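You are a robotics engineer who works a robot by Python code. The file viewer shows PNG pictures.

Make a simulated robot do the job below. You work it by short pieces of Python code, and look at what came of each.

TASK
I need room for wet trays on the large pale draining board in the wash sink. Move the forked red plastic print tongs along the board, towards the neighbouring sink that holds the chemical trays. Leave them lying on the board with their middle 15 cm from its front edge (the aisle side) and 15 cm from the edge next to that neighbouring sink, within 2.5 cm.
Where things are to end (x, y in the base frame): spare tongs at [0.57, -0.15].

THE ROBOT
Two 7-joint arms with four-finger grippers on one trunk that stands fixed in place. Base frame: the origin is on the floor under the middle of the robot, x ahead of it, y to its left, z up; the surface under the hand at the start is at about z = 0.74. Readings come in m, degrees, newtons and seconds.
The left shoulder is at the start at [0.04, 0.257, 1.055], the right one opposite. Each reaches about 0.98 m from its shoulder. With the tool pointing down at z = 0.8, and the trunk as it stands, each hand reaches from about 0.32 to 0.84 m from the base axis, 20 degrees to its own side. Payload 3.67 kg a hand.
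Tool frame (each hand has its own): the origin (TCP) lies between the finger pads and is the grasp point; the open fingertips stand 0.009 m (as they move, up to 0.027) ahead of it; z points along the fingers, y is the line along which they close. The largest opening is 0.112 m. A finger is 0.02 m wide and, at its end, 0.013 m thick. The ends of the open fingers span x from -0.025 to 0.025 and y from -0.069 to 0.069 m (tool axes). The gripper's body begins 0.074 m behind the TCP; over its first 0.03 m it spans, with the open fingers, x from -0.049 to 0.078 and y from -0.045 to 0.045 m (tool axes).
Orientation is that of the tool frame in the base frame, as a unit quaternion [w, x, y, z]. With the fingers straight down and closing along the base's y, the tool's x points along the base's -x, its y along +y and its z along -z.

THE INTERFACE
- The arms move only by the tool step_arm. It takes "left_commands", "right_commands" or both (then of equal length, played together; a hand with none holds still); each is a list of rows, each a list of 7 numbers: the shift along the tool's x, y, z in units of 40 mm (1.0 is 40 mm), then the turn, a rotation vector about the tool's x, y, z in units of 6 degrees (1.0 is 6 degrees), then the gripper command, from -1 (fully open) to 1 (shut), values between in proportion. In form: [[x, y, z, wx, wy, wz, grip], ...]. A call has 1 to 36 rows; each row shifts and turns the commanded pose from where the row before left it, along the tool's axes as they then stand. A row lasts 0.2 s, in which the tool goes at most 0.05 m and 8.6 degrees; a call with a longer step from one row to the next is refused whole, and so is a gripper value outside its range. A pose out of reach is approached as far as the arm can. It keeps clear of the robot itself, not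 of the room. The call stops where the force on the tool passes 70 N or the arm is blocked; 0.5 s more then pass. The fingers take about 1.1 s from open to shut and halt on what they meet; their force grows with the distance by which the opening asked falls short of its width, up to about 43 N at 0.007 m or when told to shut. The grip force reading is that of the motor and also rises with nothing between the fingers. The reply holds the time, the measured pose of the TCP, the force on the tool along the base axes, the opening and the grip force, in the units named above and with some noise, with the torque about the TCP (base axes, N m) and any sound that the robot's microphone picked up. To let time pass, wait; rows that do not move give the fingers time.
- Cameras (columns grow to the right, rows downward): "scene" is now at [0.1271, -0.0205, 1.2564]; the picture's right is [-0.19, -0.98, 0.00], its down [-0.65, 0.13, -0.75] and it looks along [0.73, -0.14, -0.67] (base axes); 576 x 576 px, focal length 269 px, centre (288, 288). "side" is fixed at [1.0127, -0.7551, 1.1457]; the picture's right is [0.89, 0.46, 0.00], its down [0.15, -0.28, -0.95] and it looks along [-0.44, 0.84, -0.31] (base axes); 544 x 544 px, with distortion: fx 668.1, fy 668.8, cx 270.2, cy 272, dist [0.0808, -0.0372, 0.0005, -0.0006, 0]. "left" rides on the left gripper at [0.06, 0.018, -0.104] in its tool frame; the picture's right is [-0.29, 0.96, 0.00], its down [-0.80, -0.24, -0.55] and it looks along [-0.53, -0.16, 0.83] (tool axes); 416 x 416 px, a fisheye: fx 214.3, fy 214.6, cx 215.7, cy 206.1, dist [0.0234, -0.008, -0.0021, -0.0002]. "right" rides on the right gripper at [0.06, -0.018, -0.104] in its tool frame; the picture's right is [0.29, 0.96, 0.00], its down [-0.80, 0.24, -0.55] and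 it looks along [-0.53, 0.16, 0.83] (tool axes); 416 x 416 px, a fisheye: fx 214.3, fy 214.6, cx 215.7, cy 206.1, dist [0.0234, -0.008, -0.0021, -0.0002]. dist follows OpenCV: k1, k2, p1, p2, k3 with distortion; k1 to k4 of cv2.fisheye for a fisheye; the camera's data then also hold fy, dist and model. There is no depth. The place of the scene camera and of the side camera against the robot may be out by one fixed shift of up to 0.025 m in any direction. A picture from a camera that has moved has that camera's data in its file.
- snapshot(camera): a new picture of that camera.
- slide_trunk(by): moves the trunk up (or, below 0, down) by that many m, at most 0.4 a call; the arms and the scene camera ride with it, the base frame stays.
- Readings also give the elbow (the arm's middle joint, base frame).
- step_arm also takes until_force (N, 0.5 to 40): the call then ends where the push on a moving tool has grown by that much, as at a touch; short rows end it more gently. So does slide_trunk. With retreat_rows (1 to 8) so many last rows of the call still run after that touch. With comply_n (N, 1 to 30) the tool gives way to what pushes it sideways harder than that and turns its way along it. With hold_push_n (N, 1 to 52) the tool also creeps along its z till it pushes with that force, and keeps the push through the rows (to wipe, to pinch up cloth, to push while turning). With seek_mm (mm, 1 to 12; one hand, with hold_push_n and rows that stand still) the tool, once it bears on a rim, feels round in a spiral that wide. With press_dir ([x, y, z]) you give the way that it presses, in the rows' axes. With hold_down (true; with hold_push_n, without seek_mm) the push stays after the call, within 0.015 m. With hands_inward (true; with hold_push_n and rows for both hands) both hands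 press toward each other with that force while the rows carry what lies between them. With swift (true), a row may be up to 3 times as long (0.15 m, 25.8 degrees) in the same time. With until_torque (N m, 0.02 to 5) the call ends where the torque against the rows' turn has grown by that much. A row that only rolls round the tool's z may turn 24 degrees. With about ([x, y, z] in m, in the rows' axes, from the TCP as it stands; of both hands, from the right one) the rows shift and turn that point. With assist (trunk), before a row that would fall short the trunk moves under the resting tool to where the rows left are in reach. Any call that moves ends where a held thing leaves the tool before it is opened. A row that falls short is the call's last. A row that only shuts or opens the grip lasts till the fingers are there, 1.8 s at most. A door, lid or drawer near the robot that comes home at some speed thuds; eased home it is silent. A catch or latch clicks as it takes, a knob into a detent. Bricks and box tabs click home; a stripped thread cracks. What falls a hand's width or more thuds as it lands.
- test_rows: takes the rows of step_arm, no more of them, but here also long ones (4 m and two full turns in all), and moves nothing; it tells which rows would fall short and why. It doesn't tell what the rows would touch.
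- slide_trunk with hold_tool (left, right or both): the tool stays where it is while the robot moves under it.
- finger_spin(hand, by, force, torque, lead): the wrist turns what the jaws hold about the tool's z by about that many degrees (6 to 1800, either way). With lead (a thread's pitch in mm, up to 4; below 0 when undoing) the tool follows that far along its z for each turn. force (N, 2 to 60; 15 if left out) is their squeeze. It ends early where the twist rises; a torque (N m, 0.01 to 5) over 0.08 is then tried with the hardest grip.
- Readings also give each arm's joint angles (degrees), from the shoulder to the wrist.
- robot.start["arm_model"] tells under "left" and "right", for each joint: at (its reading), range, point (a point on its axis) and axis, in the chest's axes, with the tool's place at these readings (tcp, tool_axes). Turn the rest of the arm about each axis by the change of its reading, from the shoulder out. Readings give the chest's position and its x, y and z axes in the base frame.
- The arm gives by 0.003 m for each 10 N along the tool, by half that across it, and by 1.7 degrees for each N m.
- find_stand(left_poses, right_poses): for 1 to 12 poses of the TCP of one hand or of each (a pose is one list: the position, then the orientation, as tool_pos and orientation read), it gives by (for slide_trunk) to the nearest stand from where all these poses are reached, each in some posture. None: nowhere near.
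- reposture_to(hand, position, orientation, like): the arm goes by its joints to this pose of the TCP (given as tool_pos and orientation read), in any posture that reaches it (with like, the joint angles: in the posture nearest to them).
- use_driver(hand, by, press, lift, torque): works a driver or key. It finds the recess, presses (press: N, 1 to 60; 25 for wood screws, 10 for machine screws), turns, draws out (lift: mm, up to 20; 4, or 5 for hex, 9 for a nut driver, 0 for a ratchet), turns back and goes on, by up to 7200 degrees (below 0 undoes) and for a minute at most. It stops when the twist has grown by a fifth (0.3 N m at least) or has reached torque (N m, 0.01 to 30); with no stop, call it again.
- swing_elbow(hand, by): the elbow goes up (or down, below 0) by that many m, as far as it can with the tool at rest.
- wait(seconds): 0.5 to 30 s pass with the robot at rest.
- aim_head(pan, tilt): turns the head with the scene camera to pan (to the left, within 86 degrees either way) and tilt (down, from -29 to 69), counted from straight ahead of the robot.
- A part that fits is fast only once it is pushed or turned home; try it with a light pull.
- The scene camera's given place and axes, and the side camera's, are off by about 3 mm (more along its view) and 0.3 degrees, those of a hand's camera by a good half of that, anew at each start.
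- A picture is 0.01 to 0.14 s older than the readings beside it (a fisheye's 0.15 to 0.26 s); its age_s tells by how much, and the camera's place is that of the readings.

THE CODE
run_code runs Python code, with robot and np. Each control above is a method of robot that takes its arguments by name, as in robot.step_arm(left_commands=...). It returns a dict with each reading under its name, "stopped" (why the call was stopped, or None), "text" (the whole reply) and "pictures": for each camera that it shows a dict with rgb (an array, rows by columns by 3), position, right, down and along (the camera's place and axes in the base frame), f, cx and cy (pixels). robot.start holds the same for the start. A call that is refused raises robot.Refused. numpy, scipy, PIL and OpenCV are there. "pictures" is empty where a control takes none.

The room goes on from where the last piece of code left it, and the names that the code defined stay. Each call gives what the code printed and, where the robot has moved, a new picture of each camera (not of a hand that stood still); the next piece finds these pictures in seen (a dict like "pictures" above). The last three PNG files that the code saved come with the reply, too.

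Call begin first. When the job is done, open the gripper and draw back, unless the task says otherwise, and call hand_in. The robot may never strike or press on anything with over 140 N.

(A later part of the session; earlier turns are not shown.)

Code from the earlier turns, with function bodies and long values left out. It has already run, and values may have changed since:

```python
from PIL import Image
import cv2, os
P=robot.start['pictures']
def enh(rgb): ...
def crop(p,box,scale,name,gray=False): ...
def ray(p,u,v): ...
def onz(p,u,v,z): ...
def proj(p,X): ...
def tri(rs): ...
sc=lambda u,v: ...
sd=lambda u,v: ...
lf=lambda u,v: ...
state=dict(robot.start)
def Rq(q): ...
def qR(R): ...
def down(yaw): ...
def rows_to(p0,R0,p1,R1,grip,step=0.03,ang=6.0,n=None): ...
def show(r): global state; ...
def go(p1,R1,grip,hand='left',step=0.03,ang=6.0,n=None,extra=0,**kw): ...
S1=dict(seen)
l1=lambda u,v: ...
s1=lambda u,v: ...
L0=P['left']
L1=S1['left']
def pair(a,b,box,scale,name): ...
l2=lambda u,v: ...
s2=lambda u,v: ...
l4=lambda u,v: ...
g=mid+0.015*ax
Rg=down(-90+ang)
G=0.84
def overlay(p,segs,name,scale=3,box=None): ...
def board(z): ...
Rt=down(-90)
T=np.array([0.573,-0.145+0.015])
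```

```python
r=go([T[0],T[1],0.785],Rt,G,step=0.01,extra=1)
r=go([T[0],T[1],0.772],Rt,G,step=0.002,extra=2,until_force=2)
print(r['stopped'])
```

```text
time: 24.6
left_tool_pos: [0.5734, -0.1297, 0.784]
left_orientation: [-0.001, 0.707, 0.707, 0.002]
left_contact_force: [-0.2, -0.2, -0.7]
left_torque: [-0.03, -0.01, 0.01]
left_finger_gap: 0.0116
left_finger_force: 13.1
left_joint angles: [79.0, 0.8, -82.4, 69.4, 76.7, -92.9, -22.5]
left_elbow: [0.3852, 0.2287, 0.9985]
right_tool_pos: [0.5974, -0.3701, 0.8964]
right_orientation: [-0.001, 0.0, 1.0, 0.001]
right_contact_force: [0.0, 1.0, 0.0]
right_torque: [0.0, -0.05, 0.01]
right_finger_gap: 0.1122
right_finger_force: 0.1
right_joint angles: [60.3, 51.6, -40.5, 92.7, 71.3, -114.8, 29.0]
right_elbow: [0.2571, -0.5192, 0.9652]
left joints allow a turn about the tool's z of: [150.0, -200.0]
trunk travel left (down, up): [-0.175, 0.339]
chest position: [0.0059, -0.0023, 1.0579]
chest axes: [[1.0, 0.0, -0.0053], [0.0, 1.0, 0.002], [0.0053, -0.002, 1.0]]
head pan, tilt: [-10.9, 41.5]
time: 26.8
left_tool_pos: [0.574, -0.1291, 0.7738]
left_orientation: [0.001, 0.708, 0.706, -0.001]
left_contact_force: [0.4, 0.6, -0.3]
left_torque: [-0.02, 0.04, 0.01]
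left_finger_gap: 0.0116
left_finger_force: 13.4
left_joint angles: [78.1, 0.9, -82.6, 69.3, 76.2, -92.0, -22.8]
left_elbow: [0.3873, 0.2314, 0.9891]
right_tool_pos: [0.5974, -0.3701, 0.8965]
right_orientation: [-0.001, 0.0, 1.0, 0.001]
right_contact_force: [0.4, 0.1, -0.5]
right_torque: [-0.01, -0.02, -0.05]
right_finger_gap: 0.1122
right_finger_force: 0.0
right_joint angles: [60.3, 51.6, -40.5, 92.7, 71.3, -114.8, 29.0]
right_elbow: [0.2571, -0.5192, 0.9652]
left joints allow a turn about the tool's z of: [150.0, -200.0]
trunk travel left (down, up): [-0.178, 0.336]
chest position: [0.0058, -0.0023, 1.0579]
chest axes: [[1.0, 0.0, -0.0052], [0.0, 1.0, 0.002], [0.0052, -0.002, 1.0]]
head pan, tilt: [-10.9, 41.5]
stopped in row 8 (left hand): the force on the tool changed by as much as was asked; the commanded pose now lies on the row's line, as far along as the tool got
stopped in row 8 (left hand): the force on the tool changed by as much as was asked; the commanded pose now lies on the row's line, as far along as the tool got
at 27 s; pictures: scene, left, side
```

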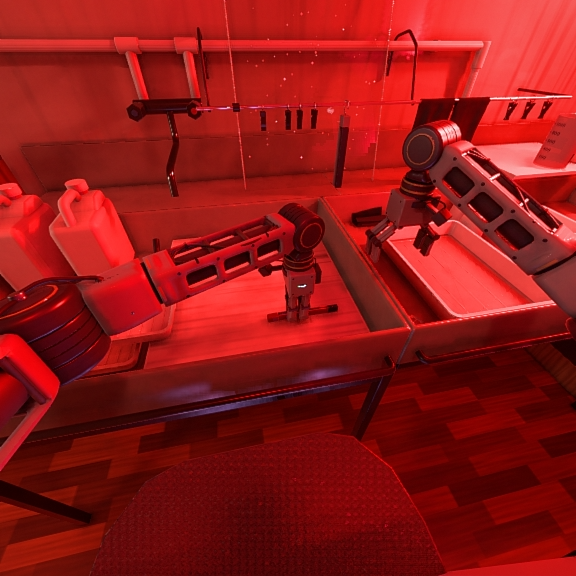

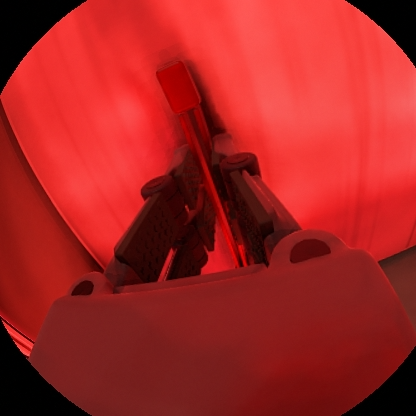

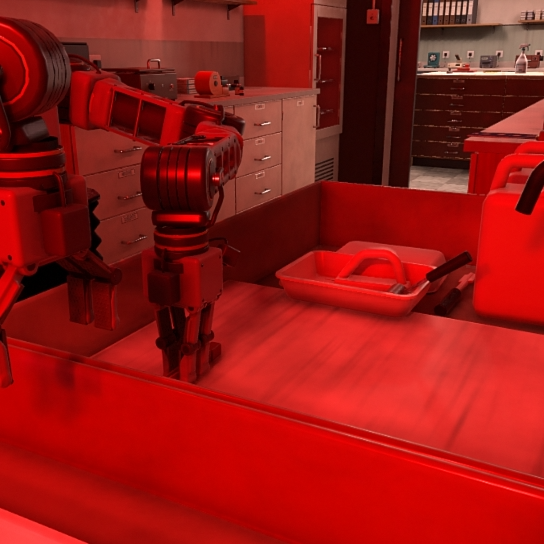

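```python
rows=[[0,0,0,0,0,0,x] for x in (0.77,0.70,0.63,0.56,0.49,0.4,0.25,0.1,0.0,0.0)]
r=robot.step_arm(left_commands=rows); print(r['left_finger_gap'],r['left_contact_force'],r['stopped'])
state={**state,**{k:v for k,v in r.items() if k!='pictures'}}
p=state['left_tool_pos']
r=go([p[0],p[1],0.85],Rt,0.0,step=0.012,extra=3)
```

```text
0.056 [-0.1, 0.3, 0.0] None
time: 31.4
left_tool_pos: [0.5729, -0.1294, 0.8505]
left_orientation: [-0.001, 0.708, 0.706, 0.004]
left_contact_force: [-0.1, 0.1, 0.4]
left_mean force: [-0.41, 0.05, 0.02]
left_torque: [0.04, -0.03, -0.01]
left_finger_gap: 0.056
left_finger_force: 0.1
left_joint angles: [82.9, 0.4, -78.1, 70.1, 78.7, -98.7, -22.0]
left_elbow: [0.3903, 0.2277, 1.0217]
right_tool_pos: [0.5974, -0.3701, 0.8964]
right_orientation: [-0.001, 0.0, 1.0, 0.001]
right_contact_force: [0.4, 0.4, -0.8]
right_mean force: [-0.07, -0.15, 0.24]
right_torque: [0.01, 0.04, 0.01]
right_finger_gap: 0.1122
right_finger_force: 0.1
right_joint angles: [60.3, 51.6, -40.5, 92.7, 71.3, -114.8, 29.0]
right_elbow: [0.2571, -0.5192, 0.9652]
left joints allow a turn about the tool's z of: [150.0, -200.0]
trunk travel left (down, up): [-0.178, 0.336]
chest position: [0.0058, -0.0023, 1.0579]
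chest axes: [[1.0, 0.0, -0.0052], [0.0, 1.0, 0.0021], [0.0052, -0.0021, 1.0]]
head pan, tilt: [-10.9, 41.5]
at 31 s; pictures: scene, left, side
```

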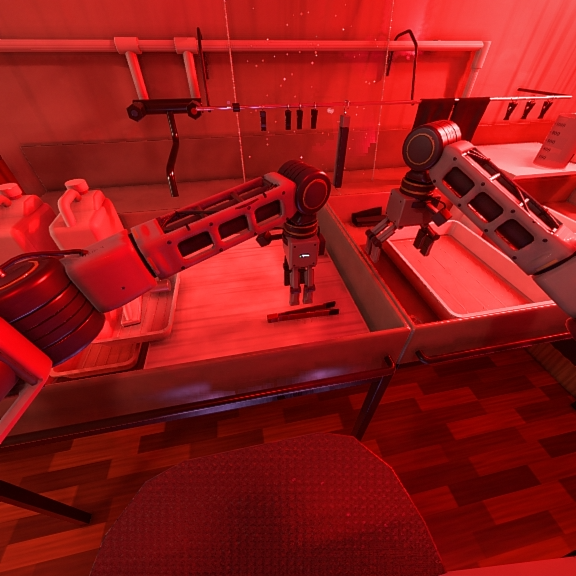

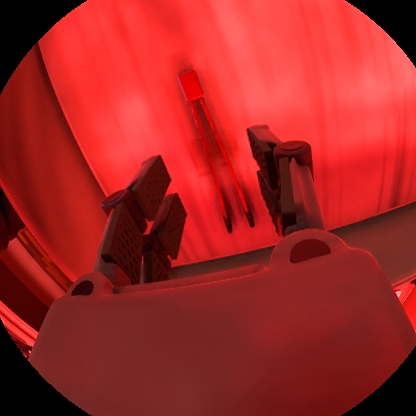

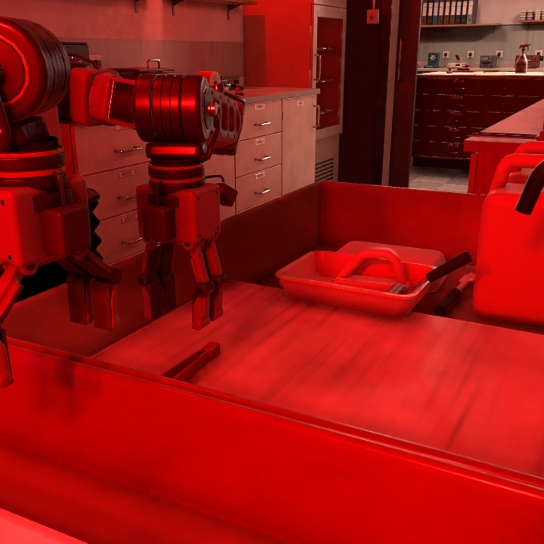

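```python
S5=dict(seen);L5=S5['left']
h=onz(L5,185.5,71,0.76);t=(onz(L5,229.5,232,0.76)+onz(L5,252,226.5,0.76))/2
m=(h+t)/2
print('ends',h,t,'mid',m,'len',np.linalg.norm(h-t))
fe=[onz(L5,*q,0.745) for q in [(39,45),(72,130),(104,192)]];re=[onz(L5,*q,0.745) for q in [(200,261),(260,248),(380,216)]]
print('front',fe,'right',re)
overlay(L5,[([0.425,-0.29,0.745],[0.425,0.217,0.745],(0,255,0)),([0.425,-0.29,0.745],[0.95,-0.29,0.745],(0,255,0)),(h,t,(0,255,255))],'a.png',3)
r=go([0.573,-0.11,0.93],Rt,-1,step=0.02)
r=go([0.58,0.10,0.95],down(-45),-1,step=0.025,extra=1)
r=robot.wait(seconds=3)
S6={c:robot.snapshot(camera=c)['pictures'][c] for c in ('scene','side')}
pair(S5['scene'],S6['scene'],(230,270,390,360),4,'b.png')
pair(P['scene'],S6['scene'],(0,170,330,400),2,'c.png')
```

```text
ends [ 0.5697 -0.0546  0.76  ] [ 0.5731 -0.2321  0.76  ] mid [ 0.5714 -0.1434  0.76  ] len 0.17754220525263784
front [array([0.4274, 0.0572, 0.745 ]), array([ 0.4281, -0.0584,  0.745 ]), array([ 0.4275, -0.1426,  0.745 ])] right [array([ 0.5026, -0.2855,  0.745 ]), array([ 0.5899, -0.2856,  0.745 ]), array([ 0.7822, -0.2908,  0.745 ])]
time: 32.8
left_tool_pos: [0.5725, -0.1083, 0.9303]
left_orientation: [0.002, 0.708, 0.706, 0.0]
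left_contact_force: [0.3, -0.1, -0.3]
left_torque: [-0.02, 0.0, -0.02]
left_finger_gap: 0.1119
left_finger_force: 0.0
left_joint angles: [89.1, 2.5, -74.6, 71.5, 83.9, -103.9, -22.1]
left_elbow: [0.3928, 0.2394, 1.0598]
right_tool_pos: [0.5973, -0.37, 0.8966]
right_orientation: [-0.001, 0.0, 1.0, 0.001]
right_contact_force: [0.0, 0.3, 0.2]
right_torque: [0.0, 0.0, 0.01]
right_finger_gap: 0.1122
right_finger_force: 0.1
right_joint angles: [60.6, 51.8, -40.8, 92.7, 71.6, -114.8, 29.0]
right_elbow: [0.2559, -0.5184, 0.9621]
left joints allow a turn about the tool's z of: [150.0, -190.0]
trunk travel left (down, up): [-0.178, 0.336]
chest position: [0.0039, -0.002, 1.0568]
chest axes: [[1.0, 0.0, -0.0051], [0.0, 1.0, 0.0019], [0.0051, -0.0019, 1.0]]
head pan, tilt: [-10.9, 41.5]
time: 35.3
left_tool_pos: [0.5802, 0.0967, 0.9503]
left_orientation: [-0.001, 0.381, 0.925, 0.0]
left_contact_force: [-0.4, -0.1, 0.6]
left_torque: [0.03, 0.02, -0.02]
left_finger_gap: 0.1119
left_finger_force: 0.2
left_joint angles: [92.8, 32.3, -77.5, 91.8, 92.7, -103.9, 15.3]
left_elbow: [0.3545, 0.4153, 1.0784]
right_tool_pos: [0.5974, -0.3703, 0.8963]
right_orientation: [-0.001, 0.0, 1.0, 0.001]
right_contact_force: [0.3, -0.1, 0.0]
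right_torque: [-0.01, -0.04, 0.02]
right_finger_gap: 0.1122
right_finger_force: 0.0
right_joint angles: [60.8, 51.8, -40.8, 92.5, 71.7, -114.9, 28.9]
right_elbow: [0.2574, -0.5189, 0.9633]
left joints allow a turn about the tool's z of: [180.0, -160.0]
trunk travel left (down, up): [-0.178, 0.336]
chest position: [0.005, -0.0014, 1.0545]
chest axes: [[1.0, 0.0, -0.0052], [0.0, 1.0, 0.0012], [0.0052, -0.0012, 1.0]]
head pan, tilt: [-10.9, 41.5]
at 38 s; pictures: scene, left, side, a.png, b.png, c.png
```

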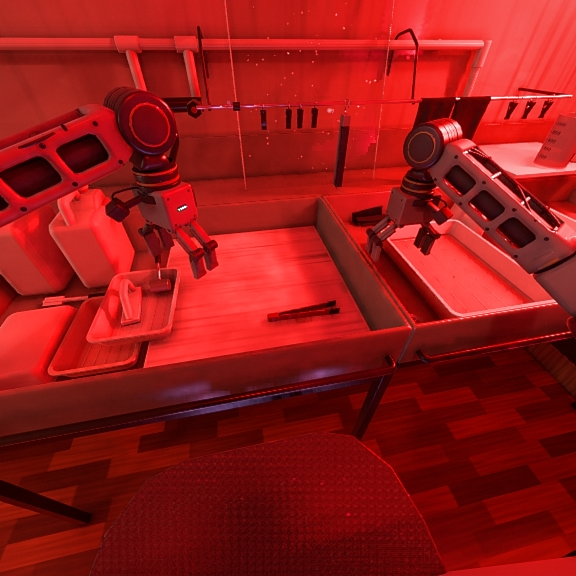

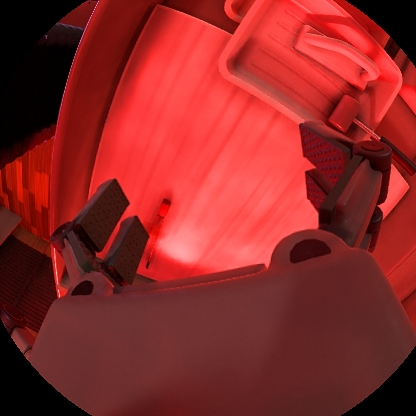

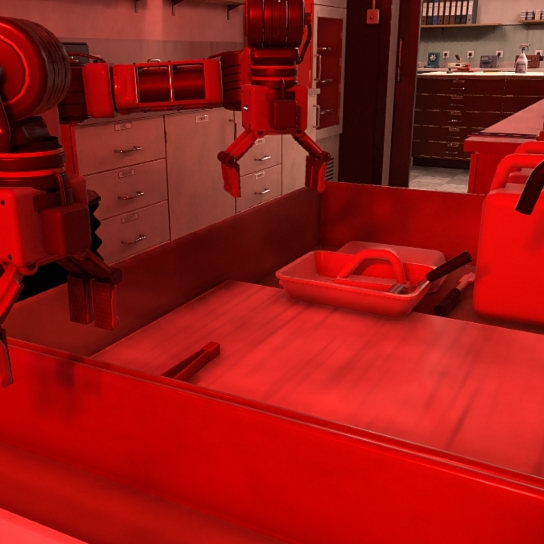

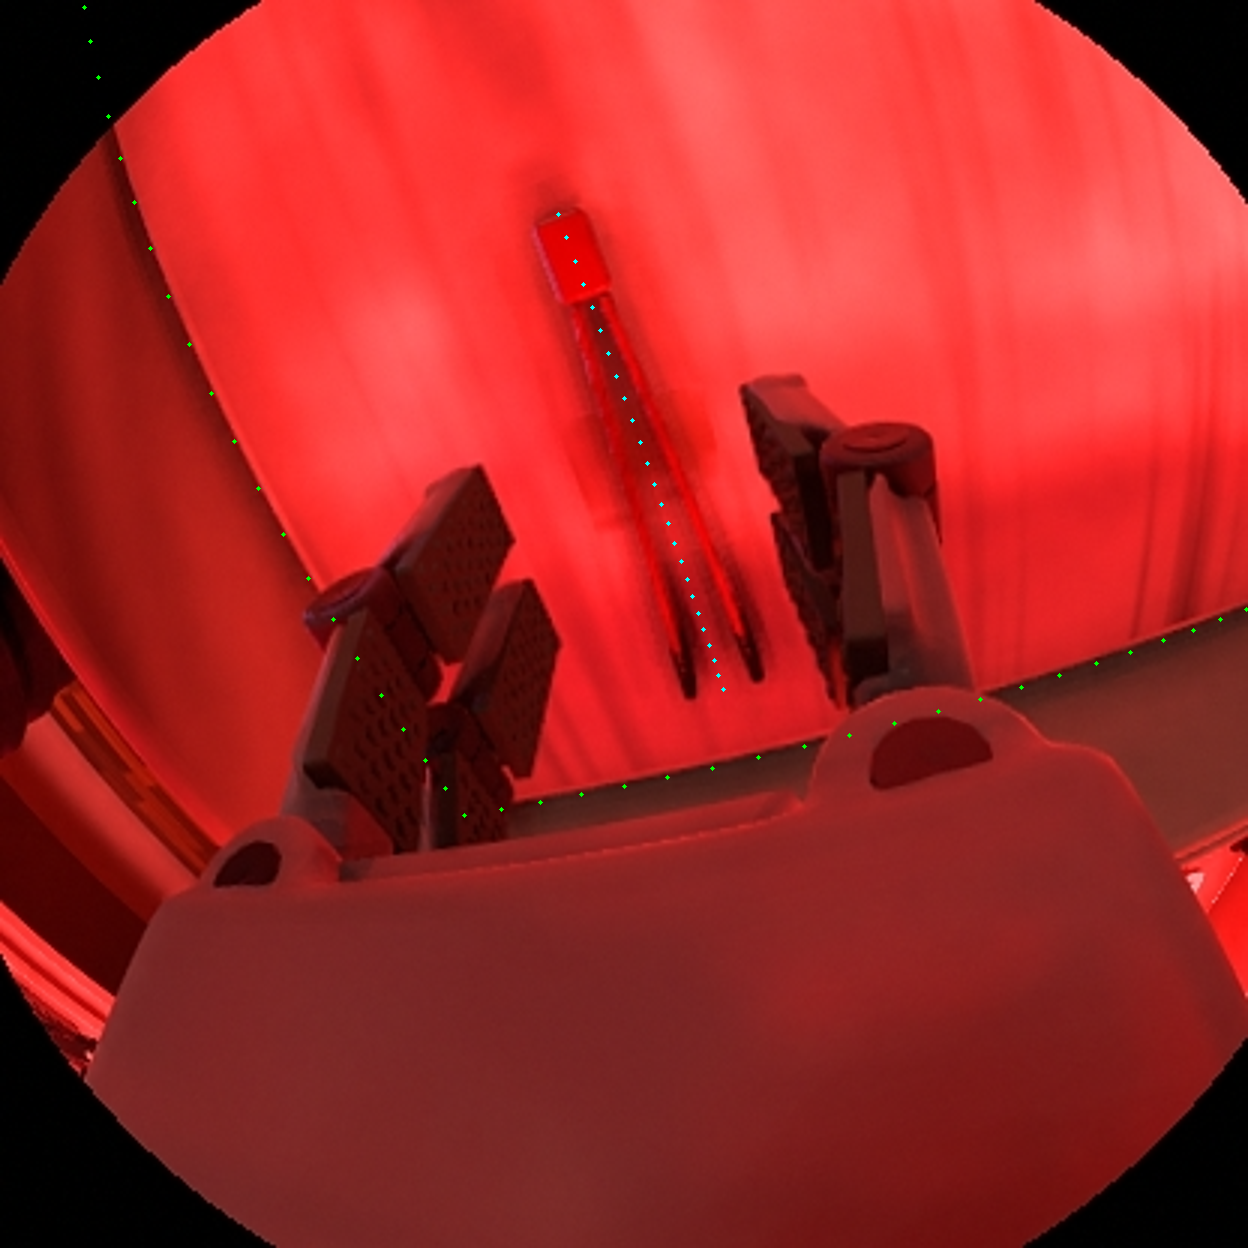

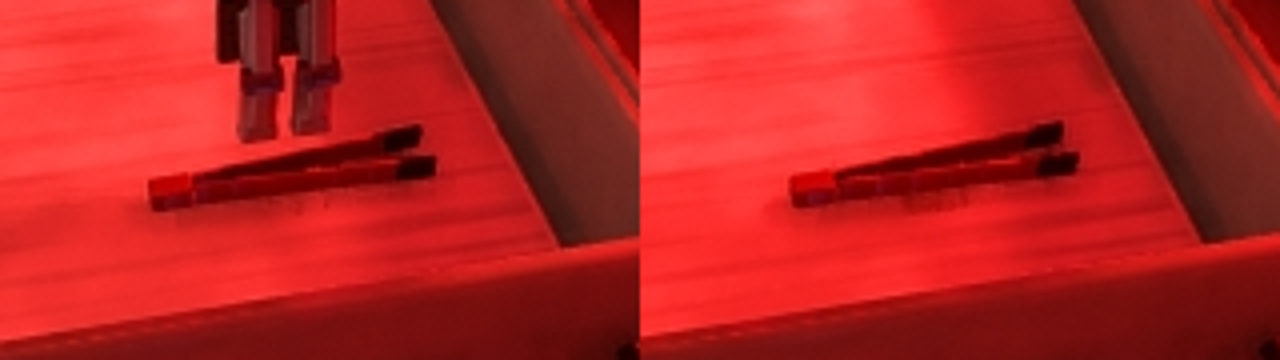

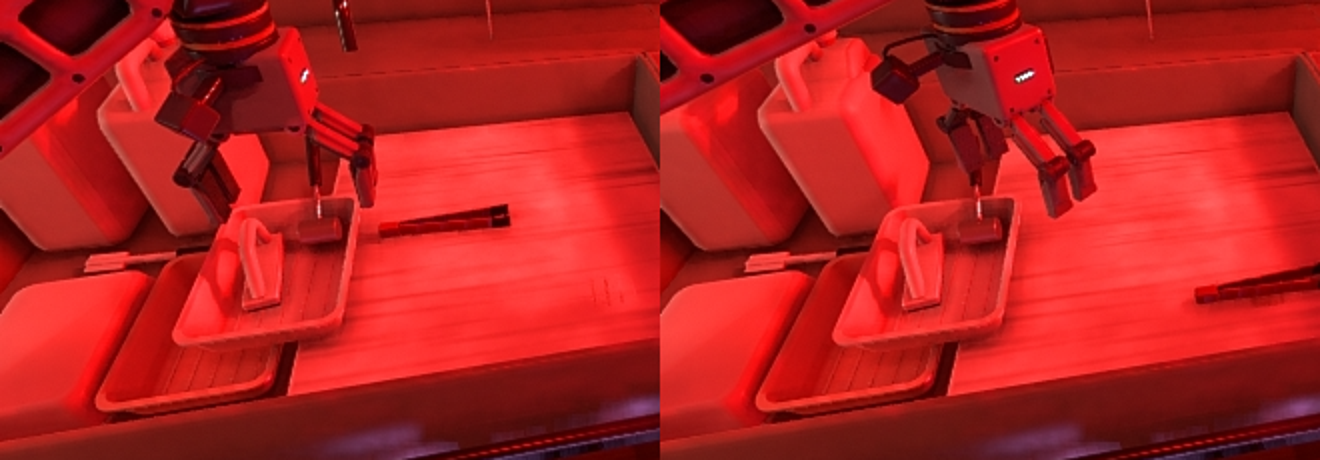

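Request:
hand_in()

```text
Handed in.
```

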